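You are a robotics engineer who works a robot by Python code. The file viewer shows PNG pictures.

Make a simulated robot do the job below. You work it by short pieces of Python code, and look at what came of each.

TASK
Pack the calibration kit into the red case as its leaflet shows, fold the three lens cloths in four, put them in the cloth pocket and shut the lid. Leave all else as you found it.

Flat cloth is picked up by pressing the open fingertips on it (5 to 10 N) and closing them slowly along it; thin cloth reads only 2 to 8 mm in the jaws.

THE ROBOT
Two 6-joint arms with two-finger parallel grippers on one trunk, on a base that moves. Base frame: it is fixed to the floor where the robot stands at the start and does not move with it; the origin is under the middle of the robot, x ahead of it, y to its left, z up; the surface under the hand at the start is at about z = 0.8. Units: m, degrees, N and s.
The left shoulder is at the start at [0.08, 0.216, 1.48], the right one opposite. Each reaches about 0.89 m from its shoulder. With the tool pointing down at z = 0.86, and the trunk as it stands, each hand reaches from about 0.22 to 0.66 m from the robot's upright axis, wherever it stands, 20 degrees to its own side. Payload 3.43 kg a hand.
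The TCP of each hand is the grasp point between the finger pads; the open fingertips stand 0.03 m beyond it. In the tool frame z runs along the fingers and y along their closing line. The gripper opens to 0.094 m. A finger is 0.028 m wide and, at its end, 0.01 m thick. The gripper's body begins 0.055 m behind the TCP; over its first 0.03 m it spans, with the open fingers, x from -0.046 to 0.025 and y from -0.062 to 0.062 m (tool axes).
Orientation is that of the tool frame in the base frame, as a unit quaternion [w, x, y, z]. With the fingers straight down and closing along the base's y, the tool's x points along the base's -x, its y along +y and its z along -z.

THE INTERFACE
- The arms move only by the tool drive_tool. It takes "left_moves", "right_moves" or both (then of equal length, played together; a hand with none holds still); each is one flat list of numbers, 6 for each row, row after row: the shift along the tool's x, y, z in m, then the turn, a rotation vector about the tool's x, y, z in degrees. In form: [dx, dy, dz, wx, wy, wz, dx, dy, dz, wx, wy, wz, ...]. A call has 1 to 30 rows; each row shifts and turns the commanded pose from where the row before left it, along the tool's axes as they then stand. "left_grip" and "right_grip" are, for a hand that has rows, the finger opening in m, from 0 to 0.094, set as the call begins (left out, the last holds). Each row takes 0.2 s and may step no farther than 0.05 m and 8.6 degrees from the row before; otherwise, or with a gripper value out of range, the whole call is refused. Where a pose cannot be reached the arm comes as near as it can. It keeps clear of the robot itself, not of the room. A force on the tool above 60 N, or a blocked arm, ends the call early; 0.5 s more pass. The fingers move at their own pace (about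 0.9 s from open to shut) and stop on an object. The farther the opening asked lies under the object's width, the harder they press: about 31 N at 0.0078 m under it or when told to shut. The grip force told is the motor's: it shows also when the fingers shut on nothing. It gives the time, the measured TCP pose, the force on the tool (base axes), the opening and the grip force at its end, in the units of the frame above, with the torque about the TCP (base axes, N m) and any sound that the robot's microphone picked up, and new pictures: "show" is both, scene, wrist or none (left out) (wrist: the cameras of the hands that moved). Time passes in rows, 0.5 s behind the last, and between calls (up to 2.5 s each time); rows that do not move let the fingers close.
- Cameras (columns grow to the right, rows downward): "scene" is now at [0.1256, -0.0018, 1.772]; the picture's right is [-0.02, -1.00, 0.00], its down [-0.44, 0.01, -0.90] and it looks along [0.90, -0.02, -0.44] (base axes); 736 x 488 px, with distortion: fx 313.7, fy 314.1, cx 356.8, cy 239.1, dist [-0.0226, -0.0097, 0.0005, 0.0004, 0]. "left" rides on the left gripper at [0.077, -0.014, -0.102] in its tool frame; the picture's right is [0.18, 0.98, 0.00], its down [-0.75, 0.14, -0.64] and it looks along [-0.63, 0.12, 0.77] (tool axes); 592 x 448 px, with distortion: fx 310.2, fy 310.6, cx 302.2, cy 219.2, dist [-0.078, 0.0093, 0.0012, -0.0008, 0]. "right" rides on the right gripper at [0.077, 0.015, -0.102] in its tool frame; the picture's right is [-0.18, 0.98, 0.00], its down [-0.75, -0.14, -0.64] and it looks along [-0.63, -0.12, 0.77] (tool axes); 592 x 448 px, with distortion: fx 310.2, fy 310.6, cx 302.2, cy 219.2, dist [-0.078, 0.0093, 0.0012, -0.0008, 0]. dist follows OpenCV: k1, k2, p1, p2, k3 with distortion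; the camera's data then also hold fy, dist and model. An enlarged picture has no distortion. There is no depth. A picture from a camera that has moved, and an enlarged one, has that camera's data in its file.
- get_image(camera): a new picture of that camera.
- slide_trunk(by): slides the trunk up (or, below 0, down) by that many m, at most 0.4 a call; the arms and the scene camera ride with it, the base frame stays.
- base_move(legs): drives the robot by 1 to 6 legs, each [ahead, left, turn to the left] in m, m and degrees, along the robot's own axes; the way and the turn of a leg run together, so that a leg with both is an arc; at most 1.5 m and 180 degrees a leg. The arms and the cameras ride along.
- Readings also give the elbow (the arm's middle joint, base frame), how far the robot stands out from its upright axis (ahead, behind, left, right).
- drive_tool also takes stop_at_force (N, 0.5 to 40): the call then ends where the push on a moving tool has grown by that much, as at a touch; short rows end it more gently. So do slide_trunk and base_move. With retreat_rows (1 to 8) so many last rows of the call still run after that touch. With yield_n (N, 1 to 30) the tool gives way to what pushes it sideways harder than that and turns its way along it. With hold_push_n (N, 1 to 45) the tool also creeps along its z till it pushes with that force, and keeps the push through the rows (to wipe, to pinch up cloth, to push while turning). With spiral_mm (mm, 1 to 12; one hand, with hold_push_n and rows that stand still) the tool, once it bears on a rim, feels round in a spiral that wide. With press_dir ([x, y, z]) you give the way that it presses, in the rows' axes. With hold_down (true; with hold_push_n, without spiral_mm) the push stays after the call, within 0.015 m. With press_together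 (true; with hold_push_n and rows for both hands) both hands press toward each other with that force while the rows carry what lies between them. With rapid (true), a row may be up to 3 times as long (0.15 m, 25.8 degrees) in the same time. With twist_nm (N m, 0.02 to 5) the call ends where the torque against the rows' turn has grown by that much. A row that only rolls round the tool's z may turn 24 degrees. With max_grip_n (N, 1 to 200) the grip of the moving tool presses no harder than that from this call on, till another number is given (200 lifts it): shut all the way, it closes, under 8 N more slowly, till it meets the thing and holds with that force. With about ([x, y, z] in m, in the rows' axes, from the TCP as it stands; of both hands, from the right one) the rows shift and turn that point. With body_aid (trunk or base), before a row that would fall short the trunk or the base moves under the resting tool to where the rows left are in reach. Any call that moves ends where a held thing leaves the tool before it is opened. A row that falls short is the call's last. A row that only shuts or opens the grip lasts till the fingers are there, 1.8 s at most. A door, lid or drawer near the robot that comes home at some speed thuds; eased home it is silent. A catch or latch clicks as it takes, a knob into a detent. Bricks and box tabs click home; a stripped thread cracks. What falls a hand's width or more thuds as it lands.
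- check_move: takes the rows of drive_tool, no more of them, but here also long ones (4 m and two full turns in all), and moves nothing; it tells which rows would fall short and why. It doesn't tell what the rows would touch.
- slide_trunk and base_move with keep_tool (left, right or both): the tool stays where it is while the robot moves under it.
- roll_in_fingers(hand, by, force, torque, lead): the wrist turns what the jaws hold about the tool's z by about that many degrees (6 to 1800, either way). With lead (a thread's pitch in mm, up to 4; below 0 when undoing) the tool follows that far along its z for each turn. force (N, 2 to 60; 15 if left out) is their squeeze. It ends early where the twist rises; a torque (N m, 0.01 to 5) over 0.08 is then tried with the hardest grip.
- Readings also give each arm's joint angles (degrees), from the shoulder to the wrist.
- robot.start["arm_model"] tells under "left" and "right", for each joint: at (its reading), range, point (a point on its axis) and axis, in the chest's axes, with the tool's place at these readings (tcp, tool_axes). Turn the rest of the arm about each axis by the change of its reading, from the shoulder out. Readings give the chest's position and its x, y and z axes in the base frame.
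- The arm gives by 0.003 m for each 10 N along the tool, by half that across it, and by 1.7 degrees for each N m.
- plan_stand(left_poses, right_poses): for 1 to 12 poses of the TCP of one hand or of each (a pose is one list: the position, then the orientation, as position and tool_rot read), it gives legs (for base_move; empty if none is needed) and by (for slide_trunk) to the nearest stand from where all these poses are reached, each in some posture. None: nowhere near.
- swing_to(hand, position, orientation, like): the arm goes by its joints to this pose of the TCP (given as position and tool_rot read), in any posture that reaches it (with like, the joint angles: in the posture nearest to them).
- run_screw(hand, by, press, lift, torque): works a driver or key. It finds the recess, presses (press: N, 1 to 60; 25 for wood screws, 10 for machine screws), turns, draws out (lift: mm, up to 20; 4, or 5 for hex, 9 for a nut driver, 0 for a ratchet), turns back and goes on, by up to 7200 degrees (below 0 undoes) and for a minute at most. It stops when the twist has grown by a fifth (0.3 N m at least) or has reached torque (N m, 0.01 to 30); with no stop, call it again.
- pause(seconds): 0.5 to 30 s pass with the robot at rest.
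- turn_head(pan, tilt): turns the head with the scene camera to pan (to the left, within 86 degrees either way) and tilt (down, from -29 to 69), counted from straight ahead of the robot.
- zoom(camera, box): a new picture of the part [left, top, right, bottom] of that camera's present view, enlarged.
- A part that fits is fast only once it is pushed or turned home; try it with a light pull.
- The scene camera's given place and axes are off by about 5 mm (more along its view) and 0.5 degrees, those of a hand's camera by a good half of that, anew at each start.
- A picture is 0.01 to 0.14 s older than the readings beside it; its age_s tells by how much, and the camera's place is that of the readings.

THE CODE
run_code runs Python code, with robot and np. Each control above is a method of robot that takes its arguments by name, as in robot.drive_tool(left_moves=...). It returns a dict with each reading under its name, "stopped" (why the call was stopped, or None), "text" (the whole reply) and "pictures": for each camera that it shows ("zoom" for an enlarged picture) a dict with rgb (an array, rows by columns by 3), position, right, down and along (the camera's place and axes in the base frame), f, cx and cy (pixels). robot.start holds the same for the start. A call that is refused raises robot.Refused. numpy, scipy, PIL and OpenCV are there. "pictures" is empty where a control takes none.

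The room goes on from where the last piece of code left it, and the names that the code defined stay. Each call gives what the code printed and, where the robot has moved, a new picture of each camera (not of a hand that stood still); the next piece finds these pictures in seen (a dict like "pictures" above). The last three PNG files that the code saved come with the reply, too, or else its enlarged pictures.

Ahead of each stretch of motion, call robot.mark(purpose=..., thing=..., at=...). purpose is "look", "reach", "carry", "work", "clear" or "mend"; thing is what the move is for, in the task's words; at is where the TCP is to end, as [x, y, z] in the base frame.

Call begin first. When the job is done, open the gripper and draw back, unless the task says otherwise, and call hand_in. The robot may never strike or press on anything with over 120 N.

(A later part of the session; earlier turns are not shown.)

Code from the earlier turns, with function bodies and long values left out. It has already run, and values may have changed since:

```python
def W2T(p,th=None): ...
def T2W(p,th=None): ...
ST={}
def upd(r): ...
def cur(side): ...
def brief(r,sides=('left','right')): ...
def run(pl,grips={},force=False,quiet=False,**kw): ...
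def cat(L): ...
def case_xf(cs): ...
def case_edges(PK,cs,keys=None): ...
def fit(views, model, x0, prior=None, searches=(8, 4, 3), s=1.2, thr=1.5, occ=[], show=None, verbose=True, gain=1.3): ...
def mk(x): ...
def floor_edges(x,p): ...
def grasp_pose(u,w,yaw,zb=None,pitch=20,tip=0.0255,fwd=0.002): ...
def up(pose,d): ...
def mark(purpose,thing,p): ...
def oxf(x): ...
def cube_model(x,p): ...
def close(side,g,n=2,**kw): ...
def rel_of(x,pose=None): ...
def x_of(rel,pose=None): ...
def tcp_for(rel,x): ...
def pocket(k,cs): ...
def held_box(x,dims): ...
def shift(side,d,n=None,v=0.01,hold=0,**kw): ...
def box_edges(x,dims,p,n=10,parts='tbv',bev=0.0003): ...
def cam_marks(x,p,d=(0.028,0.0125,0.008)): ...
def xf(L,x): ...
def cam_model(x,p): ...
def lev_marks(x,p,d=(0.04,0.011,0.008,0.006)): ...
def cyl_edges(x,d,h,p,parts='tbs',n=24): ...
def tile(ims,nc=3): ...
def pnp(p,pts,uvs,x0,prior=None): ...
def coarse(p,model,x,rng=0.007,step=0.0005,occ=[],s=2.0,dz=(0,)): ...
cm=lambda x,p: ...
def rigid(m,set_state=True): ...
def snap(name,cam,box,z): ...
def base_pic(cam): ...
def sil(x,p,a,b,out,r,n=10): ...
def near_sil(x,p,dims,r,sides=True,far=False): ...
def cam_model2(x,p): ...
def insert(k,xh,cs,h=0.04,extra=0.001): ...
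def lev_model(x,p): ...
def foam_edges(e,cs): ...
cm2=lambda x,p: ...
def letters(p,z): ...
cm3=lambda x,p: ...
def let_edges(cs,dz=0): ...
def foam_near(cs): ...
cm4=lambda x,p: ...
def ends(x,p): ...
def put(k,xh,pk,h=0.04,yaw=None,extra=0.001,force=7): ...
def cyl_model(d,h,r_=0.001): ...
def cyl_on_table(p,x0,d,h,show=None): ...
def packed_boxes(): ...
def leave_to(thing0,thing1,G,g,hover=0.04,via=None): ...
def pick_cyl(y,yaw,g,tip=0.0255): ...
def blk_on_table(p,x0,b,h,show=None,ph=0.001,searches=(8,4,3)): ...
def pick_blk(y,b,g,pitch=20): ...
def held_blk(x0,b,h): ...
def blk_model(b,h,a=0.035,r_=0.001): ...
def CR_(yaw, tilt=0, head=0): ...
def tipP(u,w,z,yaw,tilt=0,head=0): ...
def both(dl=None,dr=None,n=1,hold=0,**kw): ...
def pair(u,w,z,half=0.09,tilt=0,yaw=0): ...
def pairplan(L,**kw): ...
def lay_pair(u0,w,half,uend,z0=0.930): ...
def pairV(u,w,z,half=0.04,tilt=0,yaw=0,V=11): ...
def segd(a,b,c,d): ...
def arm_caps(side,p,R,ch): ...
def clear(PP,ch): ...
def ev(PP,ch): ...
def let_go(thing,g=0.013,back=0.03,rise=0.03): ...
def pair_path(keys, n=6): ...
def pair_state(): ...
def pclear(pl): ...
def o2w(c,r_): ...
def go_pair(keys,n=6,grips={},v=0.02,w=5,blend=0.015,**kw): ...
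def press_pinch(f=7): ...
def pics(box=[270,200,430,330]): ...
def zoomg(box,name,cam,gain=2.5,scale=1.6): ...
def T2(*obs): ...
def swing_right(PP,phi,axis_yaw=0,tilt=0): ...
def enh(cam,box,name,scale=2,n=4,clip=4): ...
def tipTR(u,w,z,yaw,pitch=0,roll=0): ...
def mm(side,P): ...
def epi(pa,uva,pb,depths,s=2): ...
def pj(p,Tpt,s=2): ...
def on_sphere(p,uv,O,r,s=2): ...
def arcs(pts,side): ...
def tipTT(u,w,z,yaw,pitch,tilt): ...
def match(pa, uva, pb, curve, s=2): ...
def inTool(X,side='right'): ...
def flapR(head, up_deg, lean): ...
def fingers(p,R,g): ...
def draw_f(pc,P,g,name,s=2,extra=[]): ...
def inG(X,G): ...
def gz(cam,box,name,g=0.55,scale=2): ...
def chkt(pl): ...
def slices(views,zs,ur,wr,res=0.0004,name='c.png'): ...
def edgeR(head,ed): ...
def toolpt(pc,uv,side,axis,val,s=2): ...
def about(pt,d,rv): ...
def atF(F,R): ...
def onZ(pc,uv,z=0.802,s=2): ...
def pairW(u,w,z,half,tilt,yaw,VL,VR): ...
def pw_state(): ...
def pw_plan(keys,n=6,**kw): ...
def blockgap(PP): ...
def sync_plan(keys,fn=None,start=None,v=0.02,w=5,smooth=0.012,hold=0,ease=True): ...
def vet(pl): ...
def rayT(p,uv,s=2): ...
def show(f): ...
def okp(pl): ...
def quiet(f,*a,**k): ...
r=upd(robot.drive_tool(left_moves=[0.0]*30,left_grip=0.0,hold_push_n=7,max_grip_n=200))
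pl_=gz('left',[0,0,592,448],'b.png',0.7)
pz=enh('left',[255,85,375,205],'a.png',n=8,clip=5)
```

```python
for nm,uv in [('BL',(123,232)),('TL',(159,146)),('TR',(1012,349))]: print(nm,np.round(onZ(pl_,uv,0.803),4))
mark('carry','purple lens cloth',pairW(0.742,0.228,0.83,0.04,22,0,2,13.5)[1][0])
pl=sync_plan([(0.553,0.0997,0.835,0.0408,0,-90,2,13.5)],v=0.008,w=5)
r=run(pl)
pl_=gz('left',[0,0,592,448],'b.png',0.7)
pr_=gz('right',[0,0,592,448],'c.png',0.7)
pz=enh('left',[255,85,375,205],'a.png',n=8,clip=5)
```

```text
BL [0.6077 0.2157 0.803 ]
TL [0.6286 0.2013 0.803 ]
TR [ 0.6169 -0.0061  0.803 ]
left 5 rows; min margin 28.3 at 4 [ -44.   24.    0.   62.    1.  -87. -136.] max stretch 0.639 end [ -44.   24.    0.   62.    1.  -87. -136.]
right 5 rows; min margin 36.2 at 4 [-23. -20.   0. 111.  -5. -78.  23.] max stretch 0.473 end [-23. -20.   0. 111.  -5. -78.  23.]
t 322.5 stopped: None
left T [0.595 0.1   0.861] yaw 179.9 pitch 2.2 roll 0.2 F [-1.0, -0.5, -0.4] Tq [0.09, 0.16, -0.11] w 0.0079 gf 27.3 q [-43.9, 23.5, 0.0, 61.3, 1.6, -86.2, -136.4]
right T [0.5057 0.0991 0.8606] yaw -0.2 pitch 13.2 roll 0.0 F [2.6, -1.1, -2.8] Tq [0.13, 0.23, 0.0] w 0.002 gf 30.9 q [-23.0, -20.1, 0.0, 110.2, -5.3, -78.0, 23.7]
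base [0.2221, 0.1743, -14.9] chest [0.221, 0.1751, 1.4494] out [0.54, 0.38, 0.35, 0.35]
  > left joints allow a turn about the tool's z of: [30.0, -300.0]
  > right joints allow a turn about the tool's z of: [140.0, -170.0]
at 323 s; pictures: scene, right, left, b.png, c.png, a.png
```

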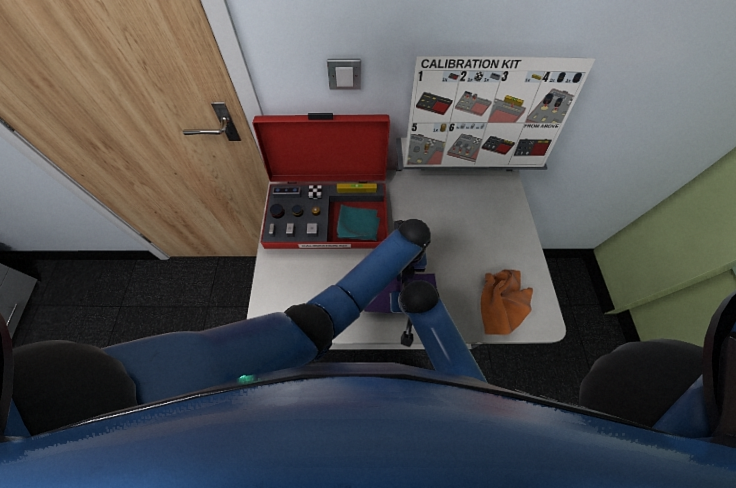

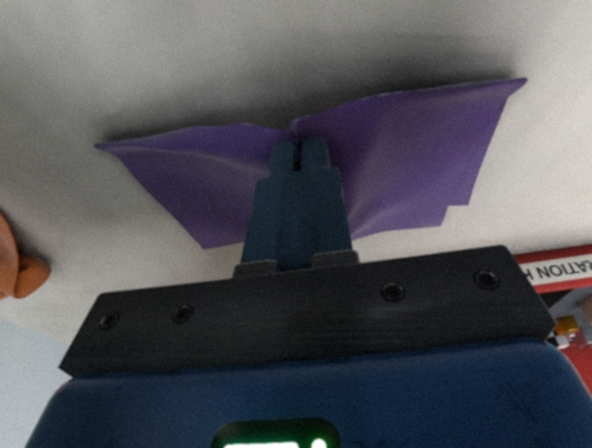

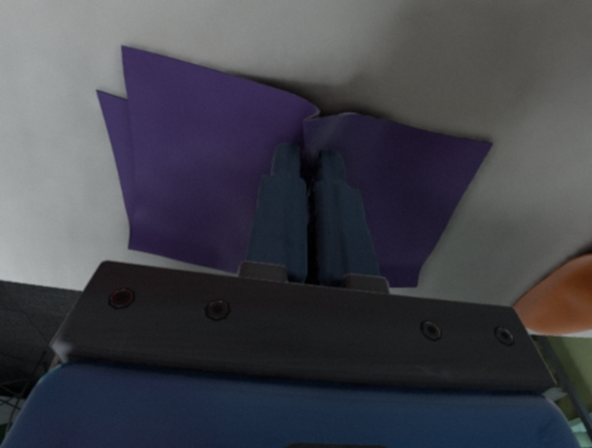

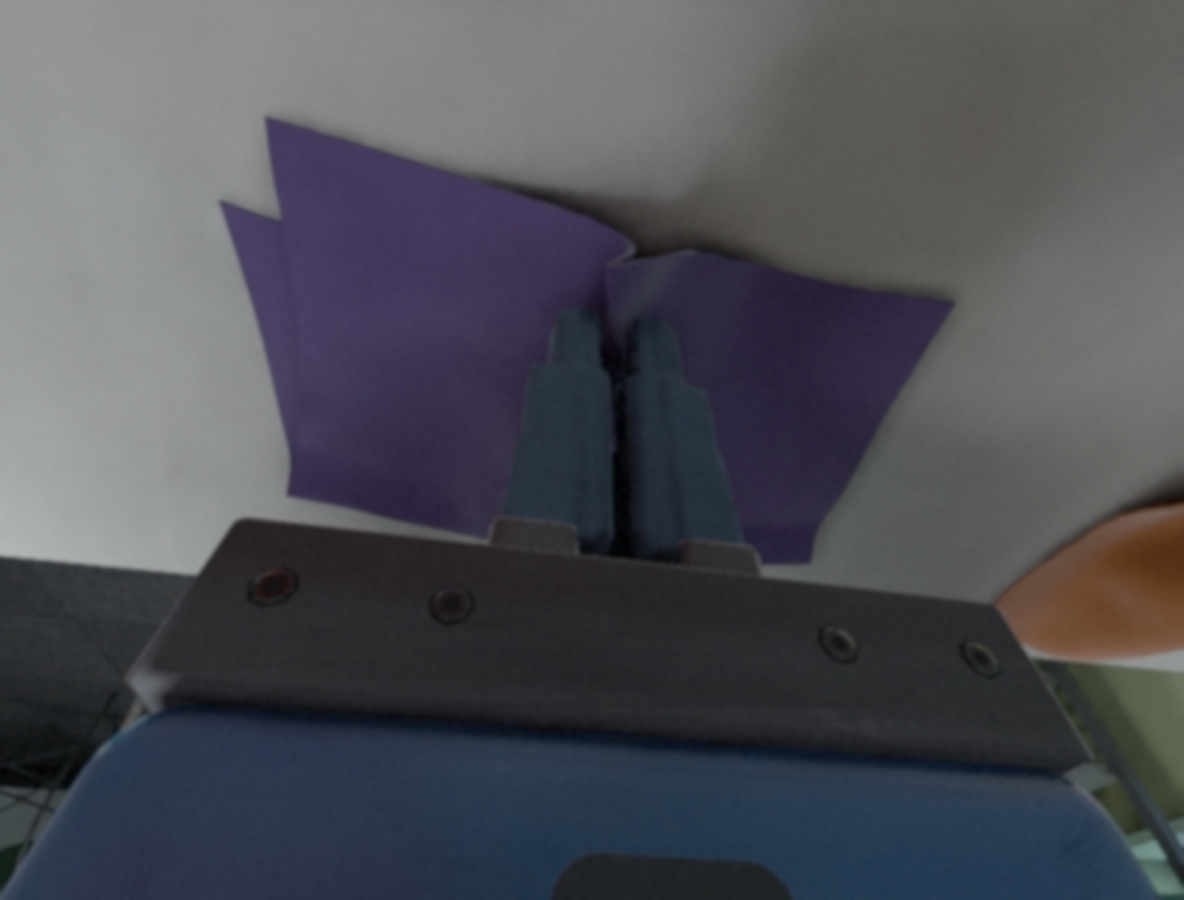

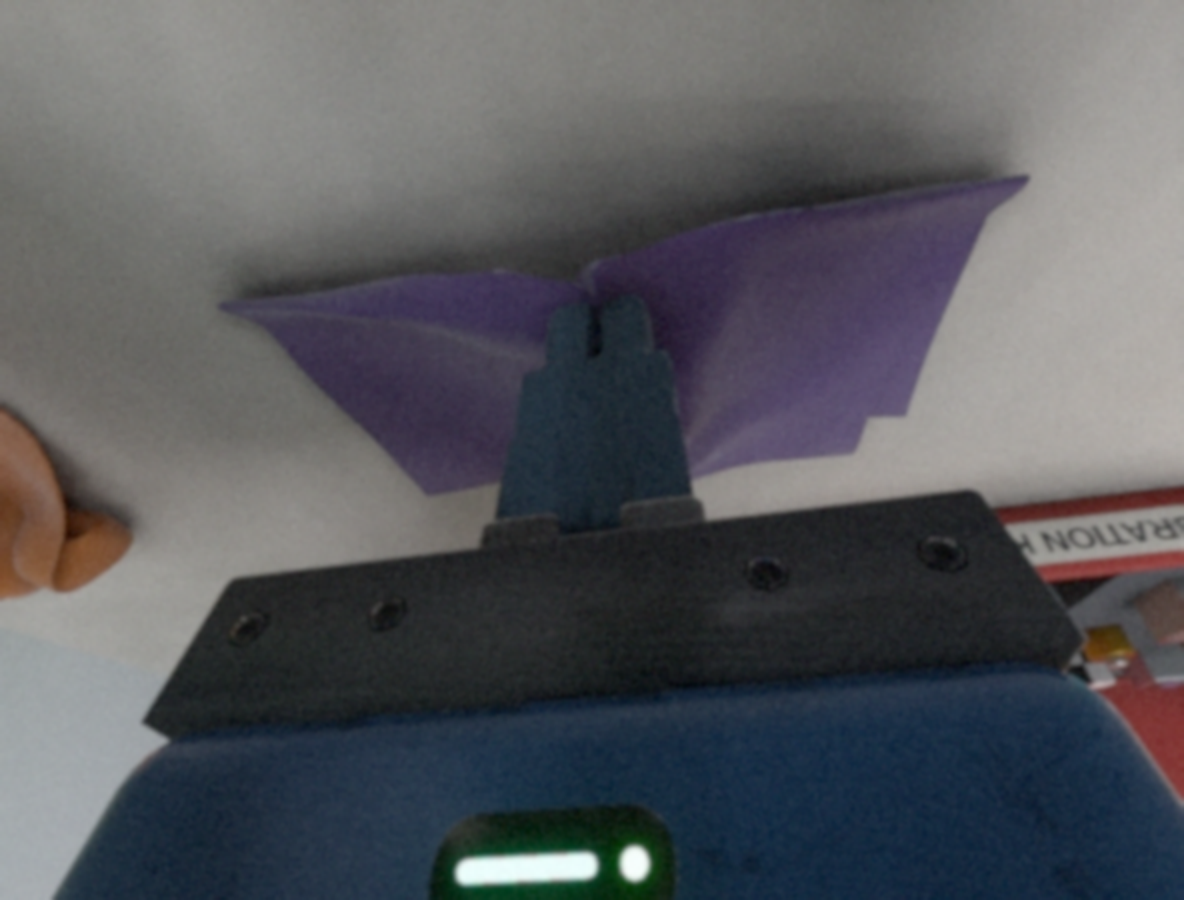

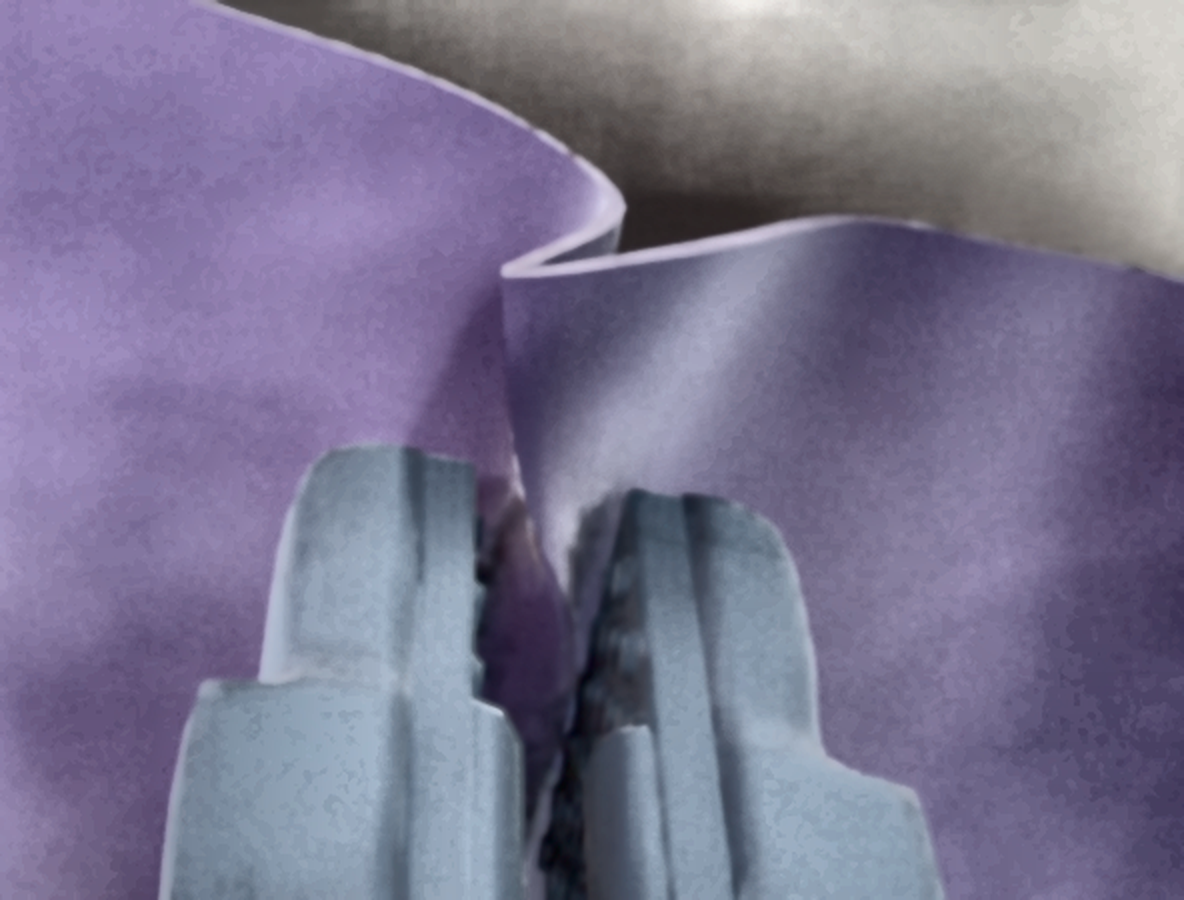

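```python
for nm,uv in [('BL',(219,202)),('TL',(265,117)),('TR',(956,302)),('deep',(640,258))]: print(nm,np.round(onZ(pl_,uv,0.803),4))
print(np.round(onZ(pz,(640,248),0.803),4))
```

```text
BL [0.6069 0.2108 0.803 ]
TL [0.6307 0.1937 0.803 ]
TR [ 0.6159 -0.004   0.803 ]
deep [0.6121 0.0944 0.803 ]
[0.6099 0.0926 0.803 ]
at 323 s; pictures: none, as the robot has not moved
```

```python
pl=sync_plan([(0.553,0.0997,0.865,0.0408,0,-90,2,13.5)],v=0.01,w=5)
r=run(pl)
pl_=gz('left',[0,0,592,448],'b.png',0.7)
pr_=gz('right',[0,0,592,448],'c.png',0.7)
pz=enh('left',[235,65,395,185],'a.png',n=8,clip=5)
```

```text
left 5 rows; min margin 22.2 at 4 [ -44.   23.    0.   69.    1.  -93. -136.] max stretch 0.621 end [ -44.   23.    0.   69.    1.  -93. -136.]
right 5 rows; min margin 30.5 at 4 [-23. -21.   0. 117.  -5. -84.  23.] max stretch 0.448 end [-23. -21.   0. 117.  -5. -84.  23.]
t 323.9 stopped: None
left T [0.5947 0.1001 0.8952] yaw -179.8 pitch 2.2 roll 0.0 F [-0.7, -0.3, -1.3] Tq [0.17, 0.19, -0.23] w 0.0079 gf 27.7 q [-43.9, 22.5, 0.0, 69.0, 1.7, -93.0, -135.8]
right T [0.5054 0.0997 0.8935] yaw 0.3 pitch 13.5 roll -0.5 F [2.4, -0.6, -2.6] Tq [0.08, 0.19, -0.05] w 0.002 gf 31.1 q [-23.5, -20.4, 0.0, 116.4, -5.7, -83.7, 23.2]
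base [0.2221, 0.1743, -14.9] chest [0.2207, 0.1751, 1.4494] out [0.54, 0.38, 0.35, 0.35]
  > left joints allow a turn about the tool's z of: [30.0, -300.0]
  > right joints allow a turn about the tool's z of: [140.0, -170.0]
at 324 s; pictures: scene, right, left, b.png, c.png, a.png
```

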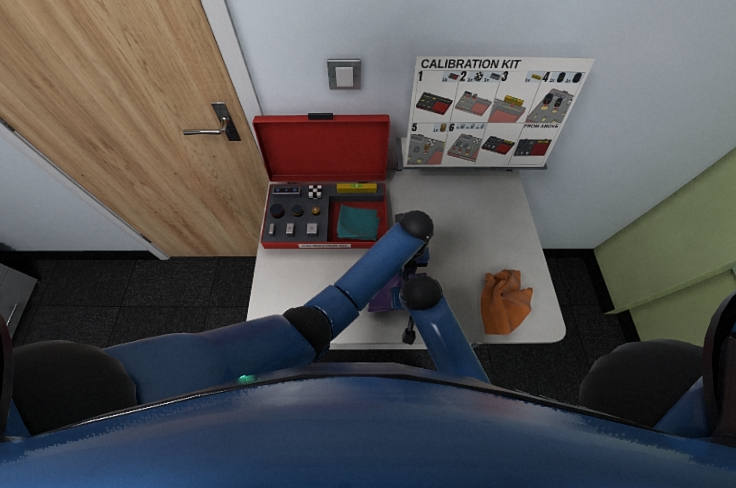

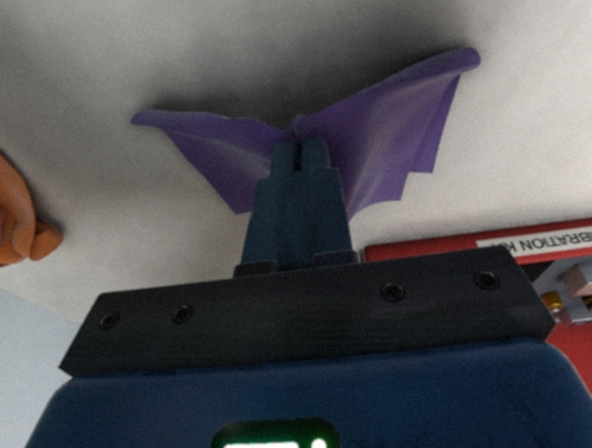

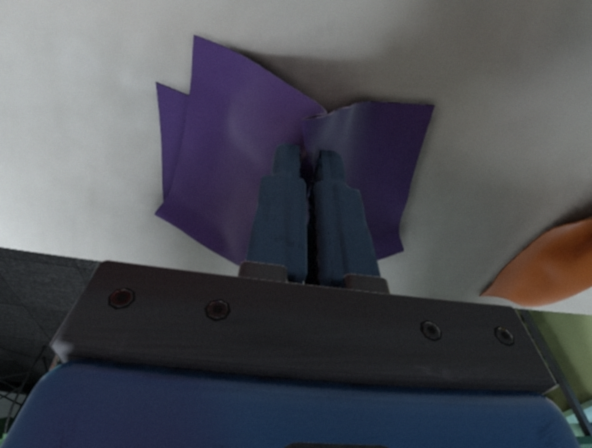

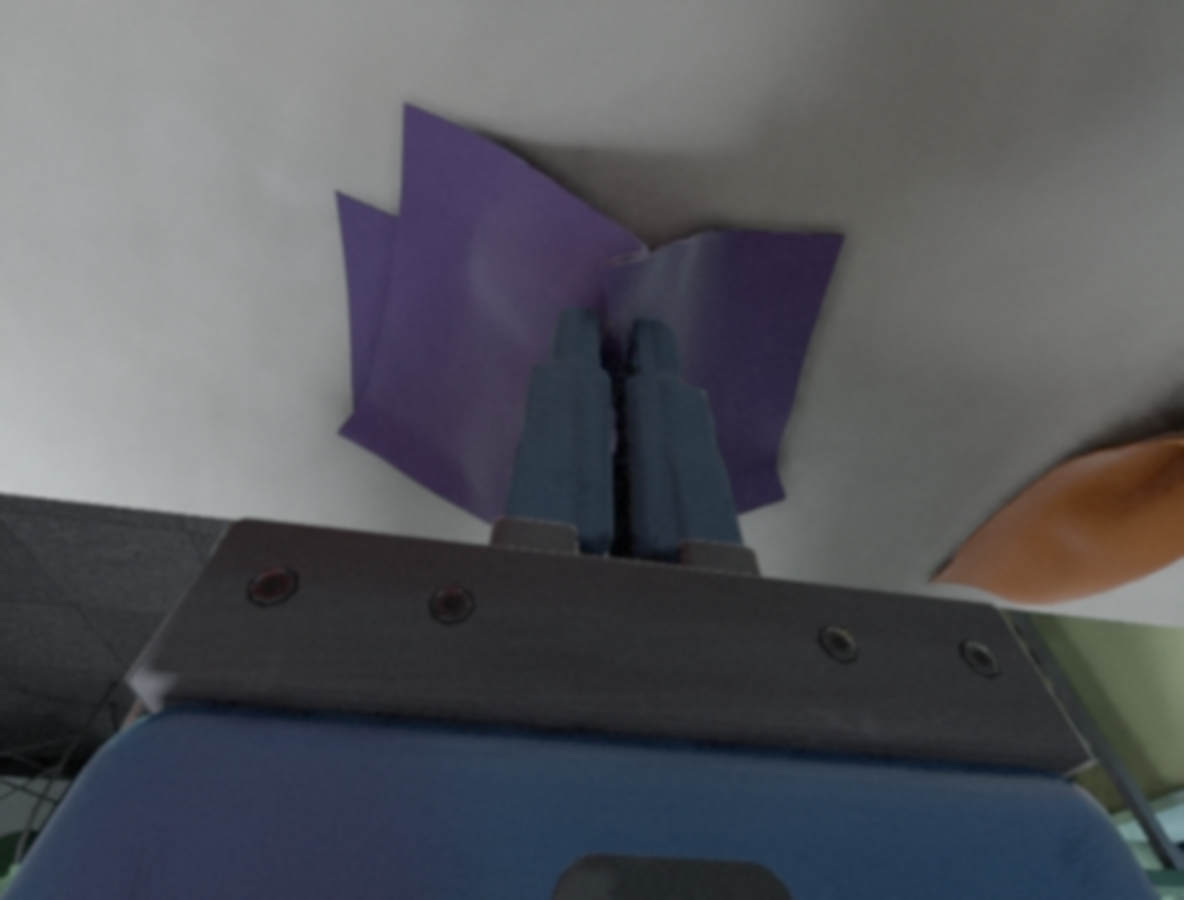

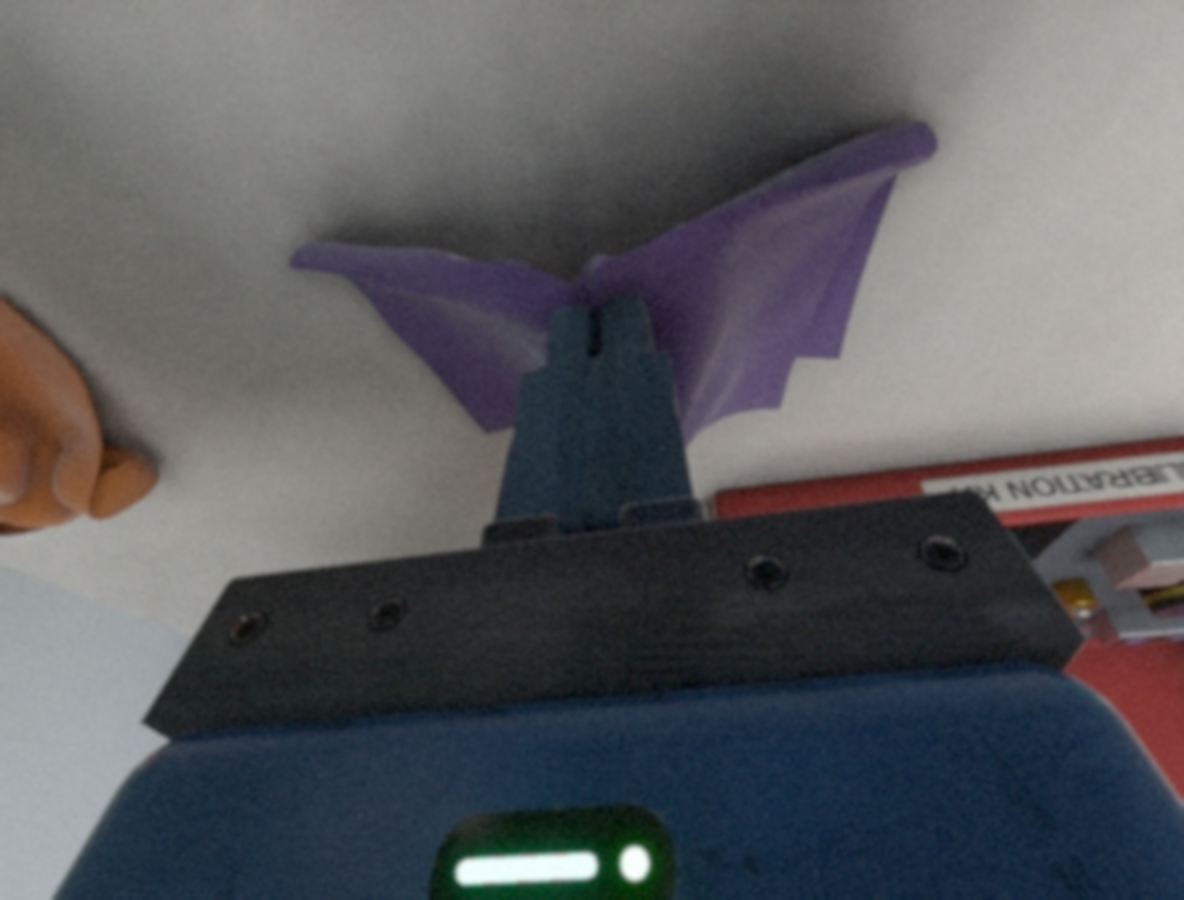

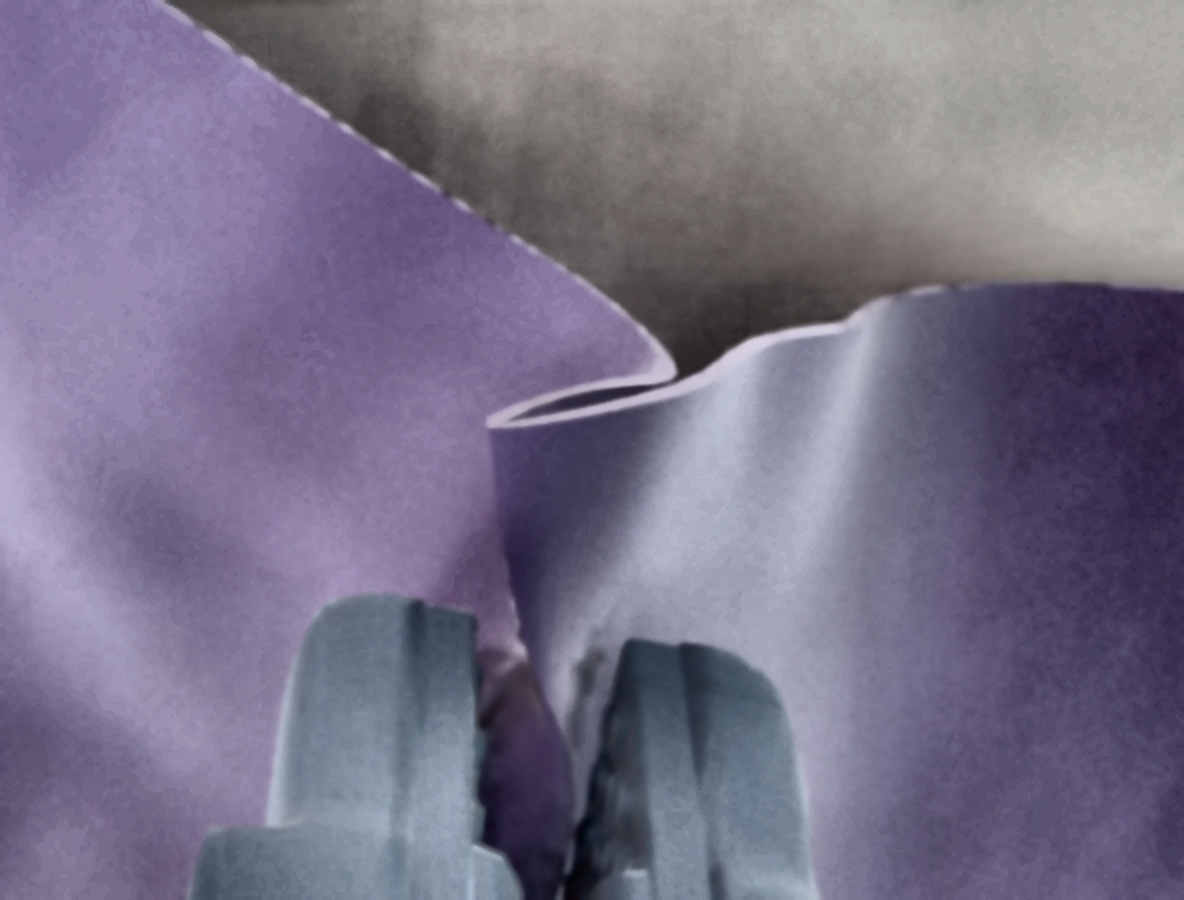

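```python
for nm,uv in [('BL',(335,191)),('TL',(405,102)),('TR',(845,235)),('deep',(652,245))]: print(nm,np.round(onZ(pl_,uv,0.803),4))
print(np.round(onZ(pz,(685,365),0.803),4))
print(T2((pl_,(335,191),2),(pr_,(839,357),2)),T2((pl_,(405,102),2),(pr_,(781,406),2)))
```

```text
BL [0.6009 0.1933 0.803 ]
TL [0.6312 0.1693 0.803 ]
TR [0.6187 0.0224 0.803 ]
deep [0.6029 0.0868 0.803 ]
[0.5993 0.0847 0.803 ]
(array([0.5998, 0.1939, 0.7999]), array([0.7, 0.7])) (array([0.6303, 0.1704, 0.7992]), array([0., 0.]))
at 324 s; pictures: none, as the robot has not moved
```

```python
mark('mend','purple lens cloth',pairW(0.553,0.0997,0.825,0.0408,0,-90,2,13.5)[0][0])
r=both([0,0,-0.012],[0,0,-0.012],n=2)
r=both([0,0,-0.018],[0,0,-0.003],n=4,left_grip=0.034)
brief(r)
pl_=gz('left',[0,0,592,448],'b.png',0.7)
pr_=gz('right',[0,0,592,448],'c.png',0.7)
pz=enh('left',[215,55,415,225],'a.png',n=8,clip=5)
```

```text
t 326.9 stopped: None
left T [0.5941 0.1005 0.8656] yaw -179.8 pitch 2.3 roll 0.2 F [0.4, 0.4, -0.2] Tq [-0.1, 0.15, -0.1] w 0.0341 gf 0.2 q [-43.9, 23.2, 0.0, 62.6, 1.7, -87.3, -135.9]
right T [0.5047 0.1001 0.8786] yaw 0.3 pitch 13.4 roll -0.5 F [1.3, -0.1, 0.0] Tq [-0.06, 0.43, -0.03] w 0.002 gf 31.4 q [-23.7, -20.4, 0.0, 113.7, -5.7, -81.2, 23.6]
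base [0.2221, 0.1743, -14.9] chest [0.2209, 0.1752, 1.4494] out [0.53, 0.38, 0.35, 0.35]
  > left joints allow a turn about the tool's z of: [30.0, -300.0]
  > right joints allow a turn about the tool's z of: [140.0, -160.0]
at 327 s; pictures: scene, right, left, b.png, c.png, a.png
```

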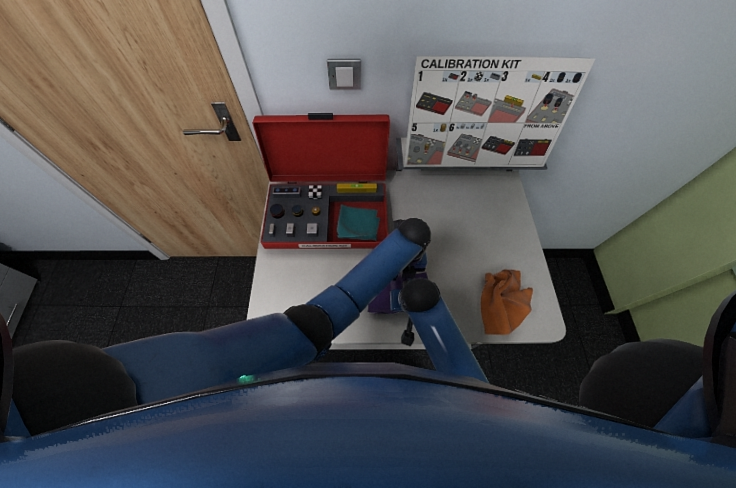

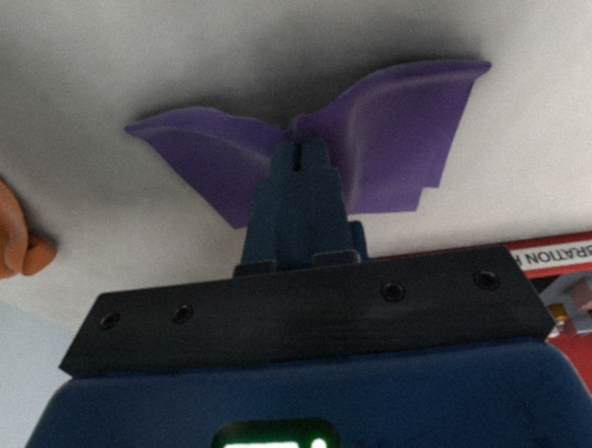

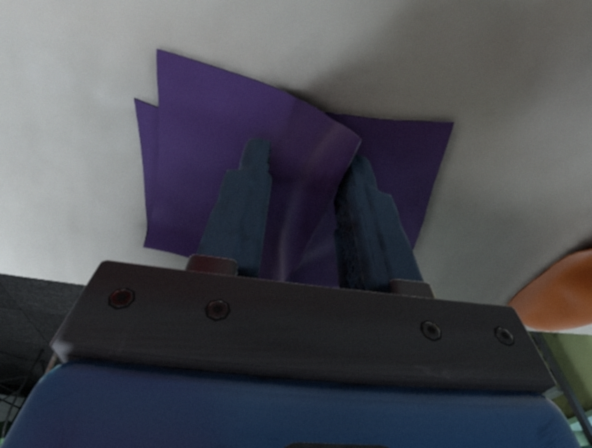

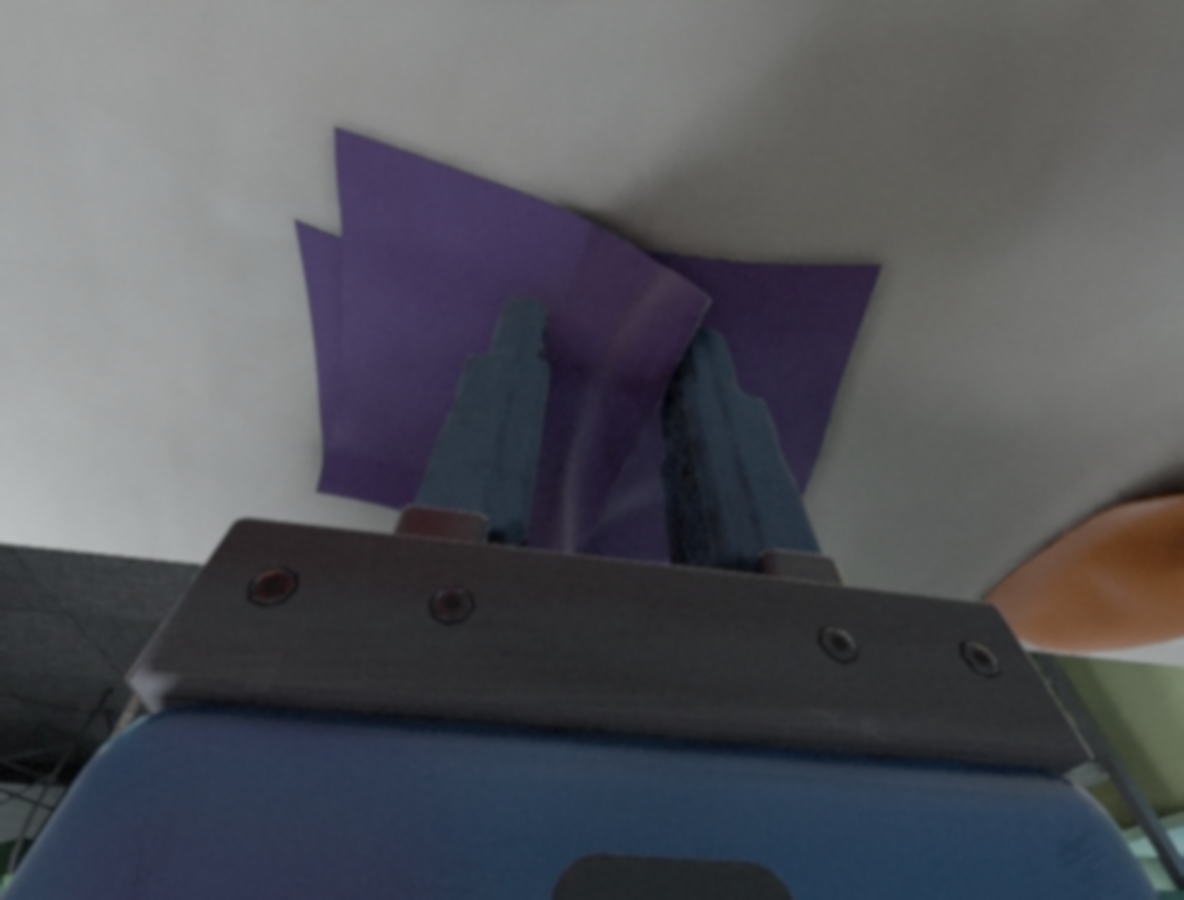

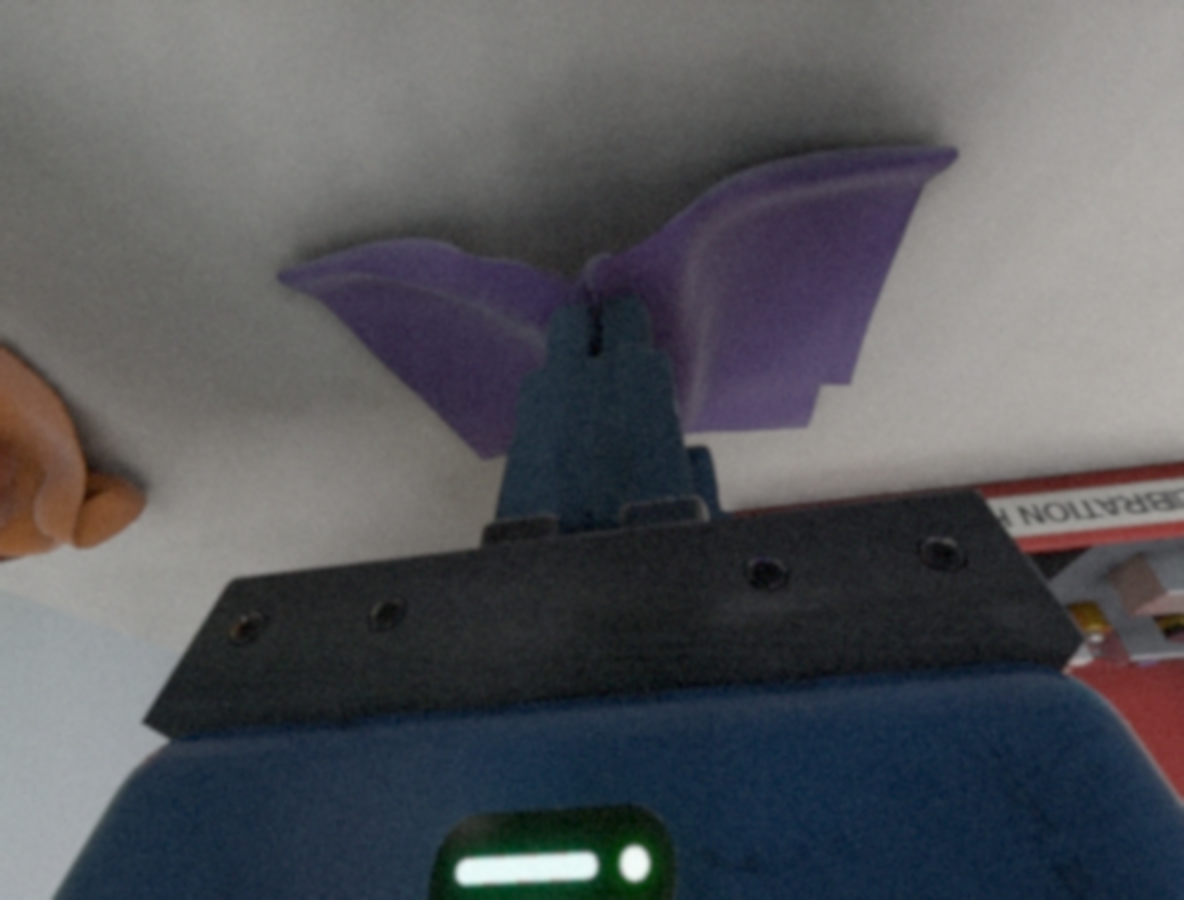

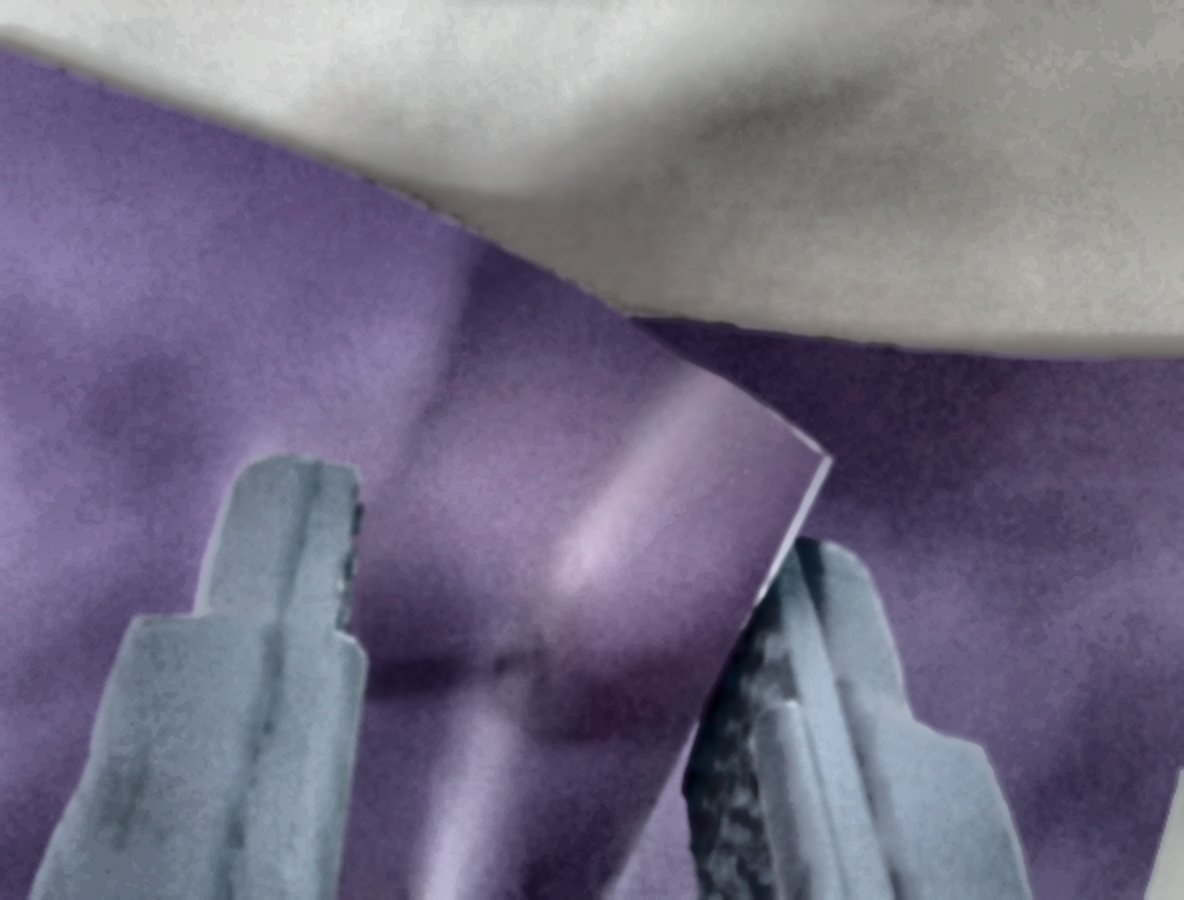

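```python
def rT(p,uv,s=2):
    o,d=rayT(p,uv,s); o2=W2T(o); d2=W2T(o+d)-o2
    return np.array(o2),np.array(d2)
for uv in [(830,460),(760,600),(697,720),(610,895),(630,318),(590,560),(520,670),(460,850)]:
    print(uv,[np.round(onZ(pz,uv,z),3).tolist() for z in (0.805,0.82,0.83,0.84,0.85)])
for uv in [(600,515),(575,555)]:
    print(uv,[np.round(onZ(pl_,uv,z),3).tolist() for z in (0.83,0.84,0.85,0.86)])
for nm,uv in [('BL',(295,220)),('TL',(335,127)),('TR',(881,265))]: print(nm,np.round(onZ(pl_,uv,0.803),4))
for s in('left','right'):
    p0,R0=cur(s); print(s,W2T(p0+0.03*R0[:,2]))
```

```text
(830, 460) [[0.599, 0.068, 0.805], [0.606, 0.072, 0.82], [0.611, 0.075, 0.83], [0.616, 0.078, 0.84], [0.621, 0.081, 0.85]]
(760, 600) [[0.581, 0.07, 0.805], [0.59, 0.074, 0.82], [0.595, 0.077, 0.83], [0.601, 0.08, 0.84], [0.607, 0.083, 0.85]]
(697, 720) [[0.562, 0.073, 0.805], [0.573, 0.077, 0.82], [0.58, 0.079, 0.83], [0.587, 0.082, 0.84], [0.594, 0.085, 0.85]]
(610, 895) [[0.531, 0.077, 0.805], [0.545, 0.08, 0.82], [0.554, 0.083, 0.83], [0.563, 0.085, 0.84], [0.572, 0.088, 0.85]]
(630, 318) [[0.611, 0.093, 0.805], [0.617, 0.095, 0.82], [0.621, 0.096, 0.83], [0.625, 0.098, 0.84], [0.629, 0.099, 0.85]]
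(590, 560) [[0.582, 0.091, 0.805], [0.591, 0.093, 0.82], [0.597, 0.095, 0.83], [0.602, 0.096, 0.84], [0.608, 0.098, 0.85]]
(520, 670) [[0.565, 0.096, 0.805], [0.576, 0.098, 0.82], [0.583, 0.099, 0.83], [0.59, 0.1, 0.84], [0.596, 0.101, 0.85]]
(460, 850) [[0.535, 0.098, 0.805], [0.548, 0.1, 0.82], [0.557, 0.101, 0.83], [0.566, 0.102, 0.84], [0.575, 0.103, 0.85]]
(600, 515) [[0.522, 0.09, 0.83], [0.534, 0.092, 0.84], [0.546, 0.094, 0.85], [0.557, 0.096, 0.86]]
(575, 555) [[0.497, 0.096, 0.83], [0.51, 0.097, 0.84], [0.524, 0.099, 0.85], [0.537, 0.1, 0.86]]
BL [0.6018 0.1941 0.803 ]
TL [0.6286 0.1795 0.803 ]
TR [0.6208 0.0226 0.803 ]
left [0.593  0.1005 0.8356]
right [0.5116 0.1    0.8494]
at 327 s; pictures: none, as the robot has not moved
```

```python
r=upd(robot.drive_tool(left_moves=[float(x) for x in (list(cur('left')[1].T@T2W([0,0.0055,0.0005]))+[0,0,0])]*2))
brief(r)
pl_=gz('left',[0,0,592,448],'b.png',0.7)
pz=enh('left',[215,55,415,225],'a.png',n=8,clip=5)
```

```text
t 327.7 stopped: None
left T [0.5946 0.1114 0.8664] yaw -179.8 pitch 2.3 roll 0.2 F [-0.6, -0.3, -0.5] Tq [-0.03, -0.05, 0.05] w 0.0341 gf 0.1 q [-42.9, 21.8, 0.0, 64.9, 1.7, -88.2, -136.9]
right T [0.5046 0.1002 0.8786] yaw 0.3 pitch 13.4 roll -0.5 F [1.4, 0.0, 0.2] Tq [-0.09, 0.43, -0.02] w 0.002 gf 31.0 q [-23.7, -20.4, 0.0, 113.7, -5.7, -81.2, 23.6]
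base [0.2221, 0.1743, -14.9] chest [0.2209, 0.1754, 1.4494] out [0.54, 0.38, 0.35, 0.35]
  > left joints allow a turn about the tool's z of: [30.0, -300.0]
at 328 s; pictures: scene, left, b.png, a.png
```

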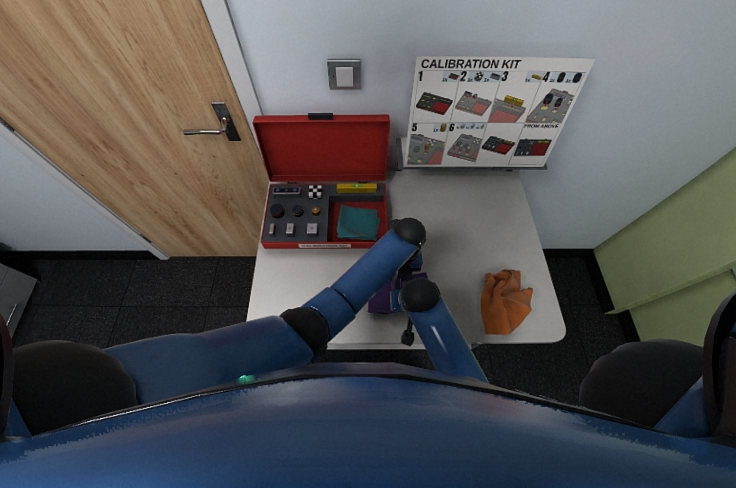

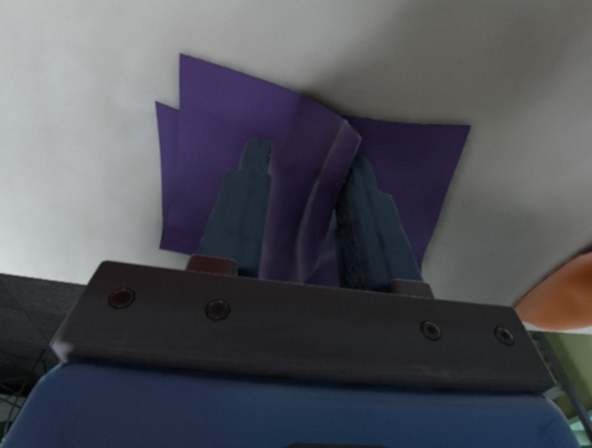

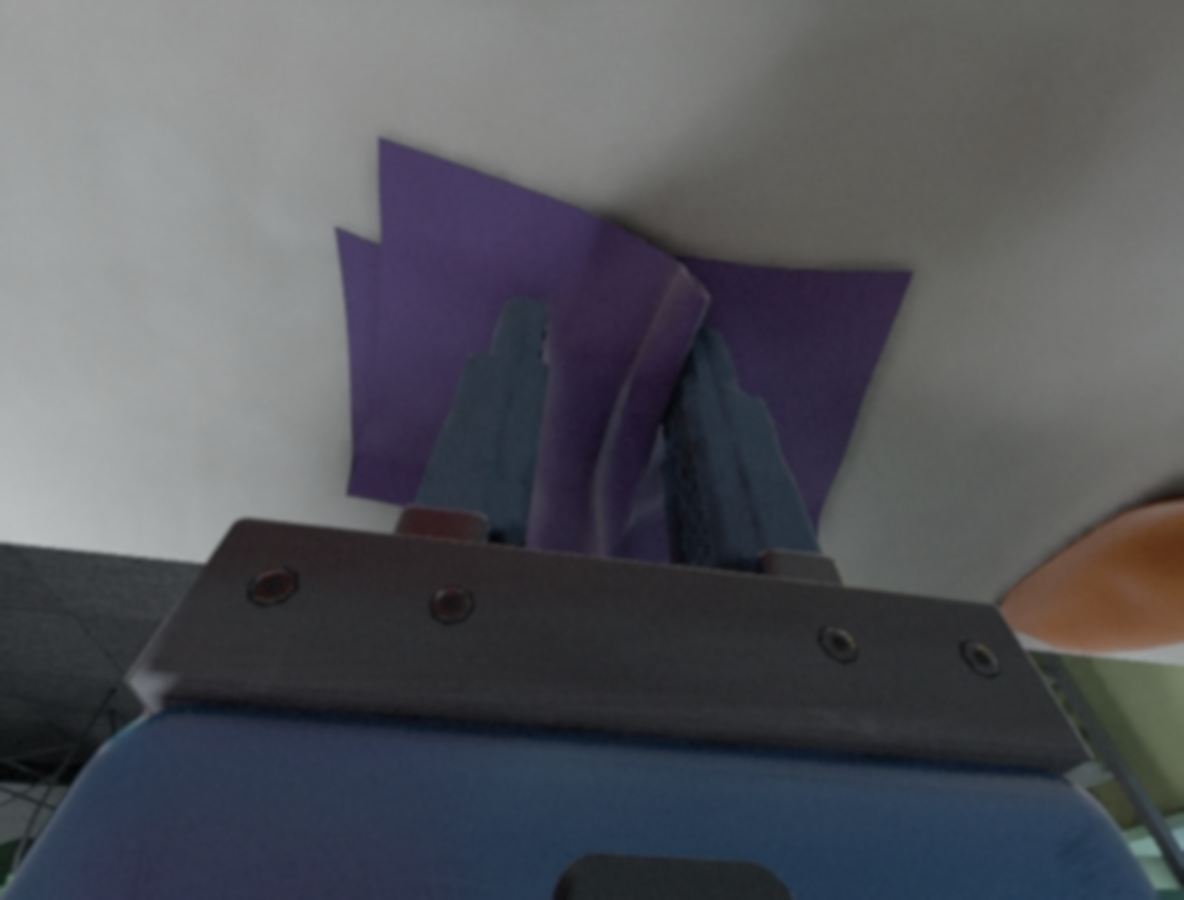

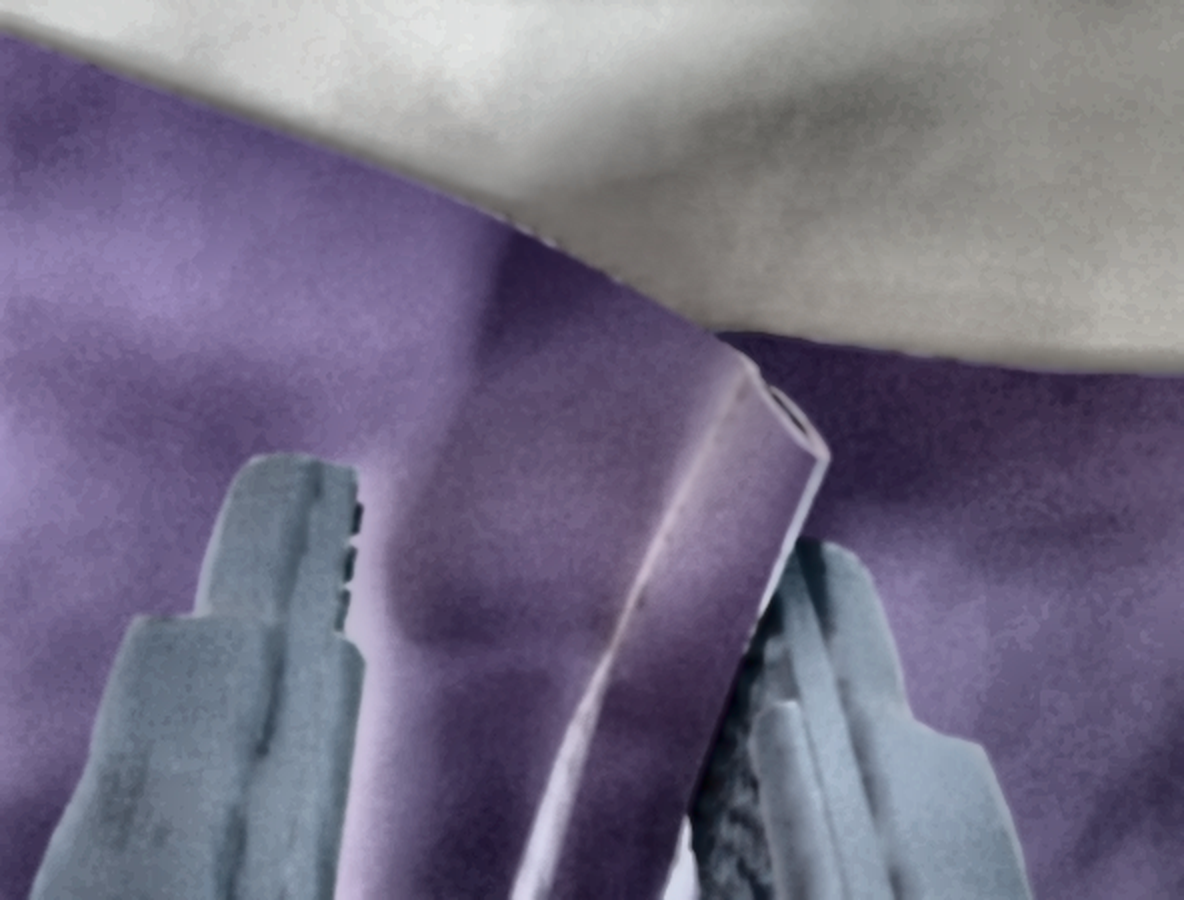

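```python
def mv1(side,d,n=2,**kw):
    return upd(robot.drive_tool(**{side+'_moves':[float(x) for x in (list(cur(side)[1].T@T2W(np.array(d)/n))+[0,0,0])]*n},**kw))
r=mv1('left',[0,-0.002,-0.008],2)
brief(r)
pl_=gz('left',[0,0,592,448],'b.png',0.7)
pz=enh('left',[215,55,415,225],'a.png',n=8,clip=5)
```

```text
t 328.5 stopped: None
left T [0.5945 0.1091 0.8583] yaw -179.8 pitch 2.3 roll 0.1 F [0.7, -0.4, 0.5] Tq [0.05, 0.22, -0.01] w 0.0341 gf 0.1 q [-43.2, 22.4, 0.0, 62.5, 1.7, -86.5, -136.7]
right T [0.5047 0.1    0.8785] yaw 0.3 pitch 13.4 roll -0.5 F [1.4, -0.2, 0.1] Tq [-0.06, 0.44, -0.01] w 0.002 gf 31.4 q [-23.7, -20.4, 0.0, 113.7, -5.8, -81.2, 23.6]
base [0.2221, 0.1743, -14.9] chest [0.2209, 0.175, 1.4494] out [0.54, 0.38, 0.35, 0.35]
  > left joints allow a turn about the tool's z of: [30.0, -300.0]
at 328 s; pictures: scene, left, b.png, a.png
```

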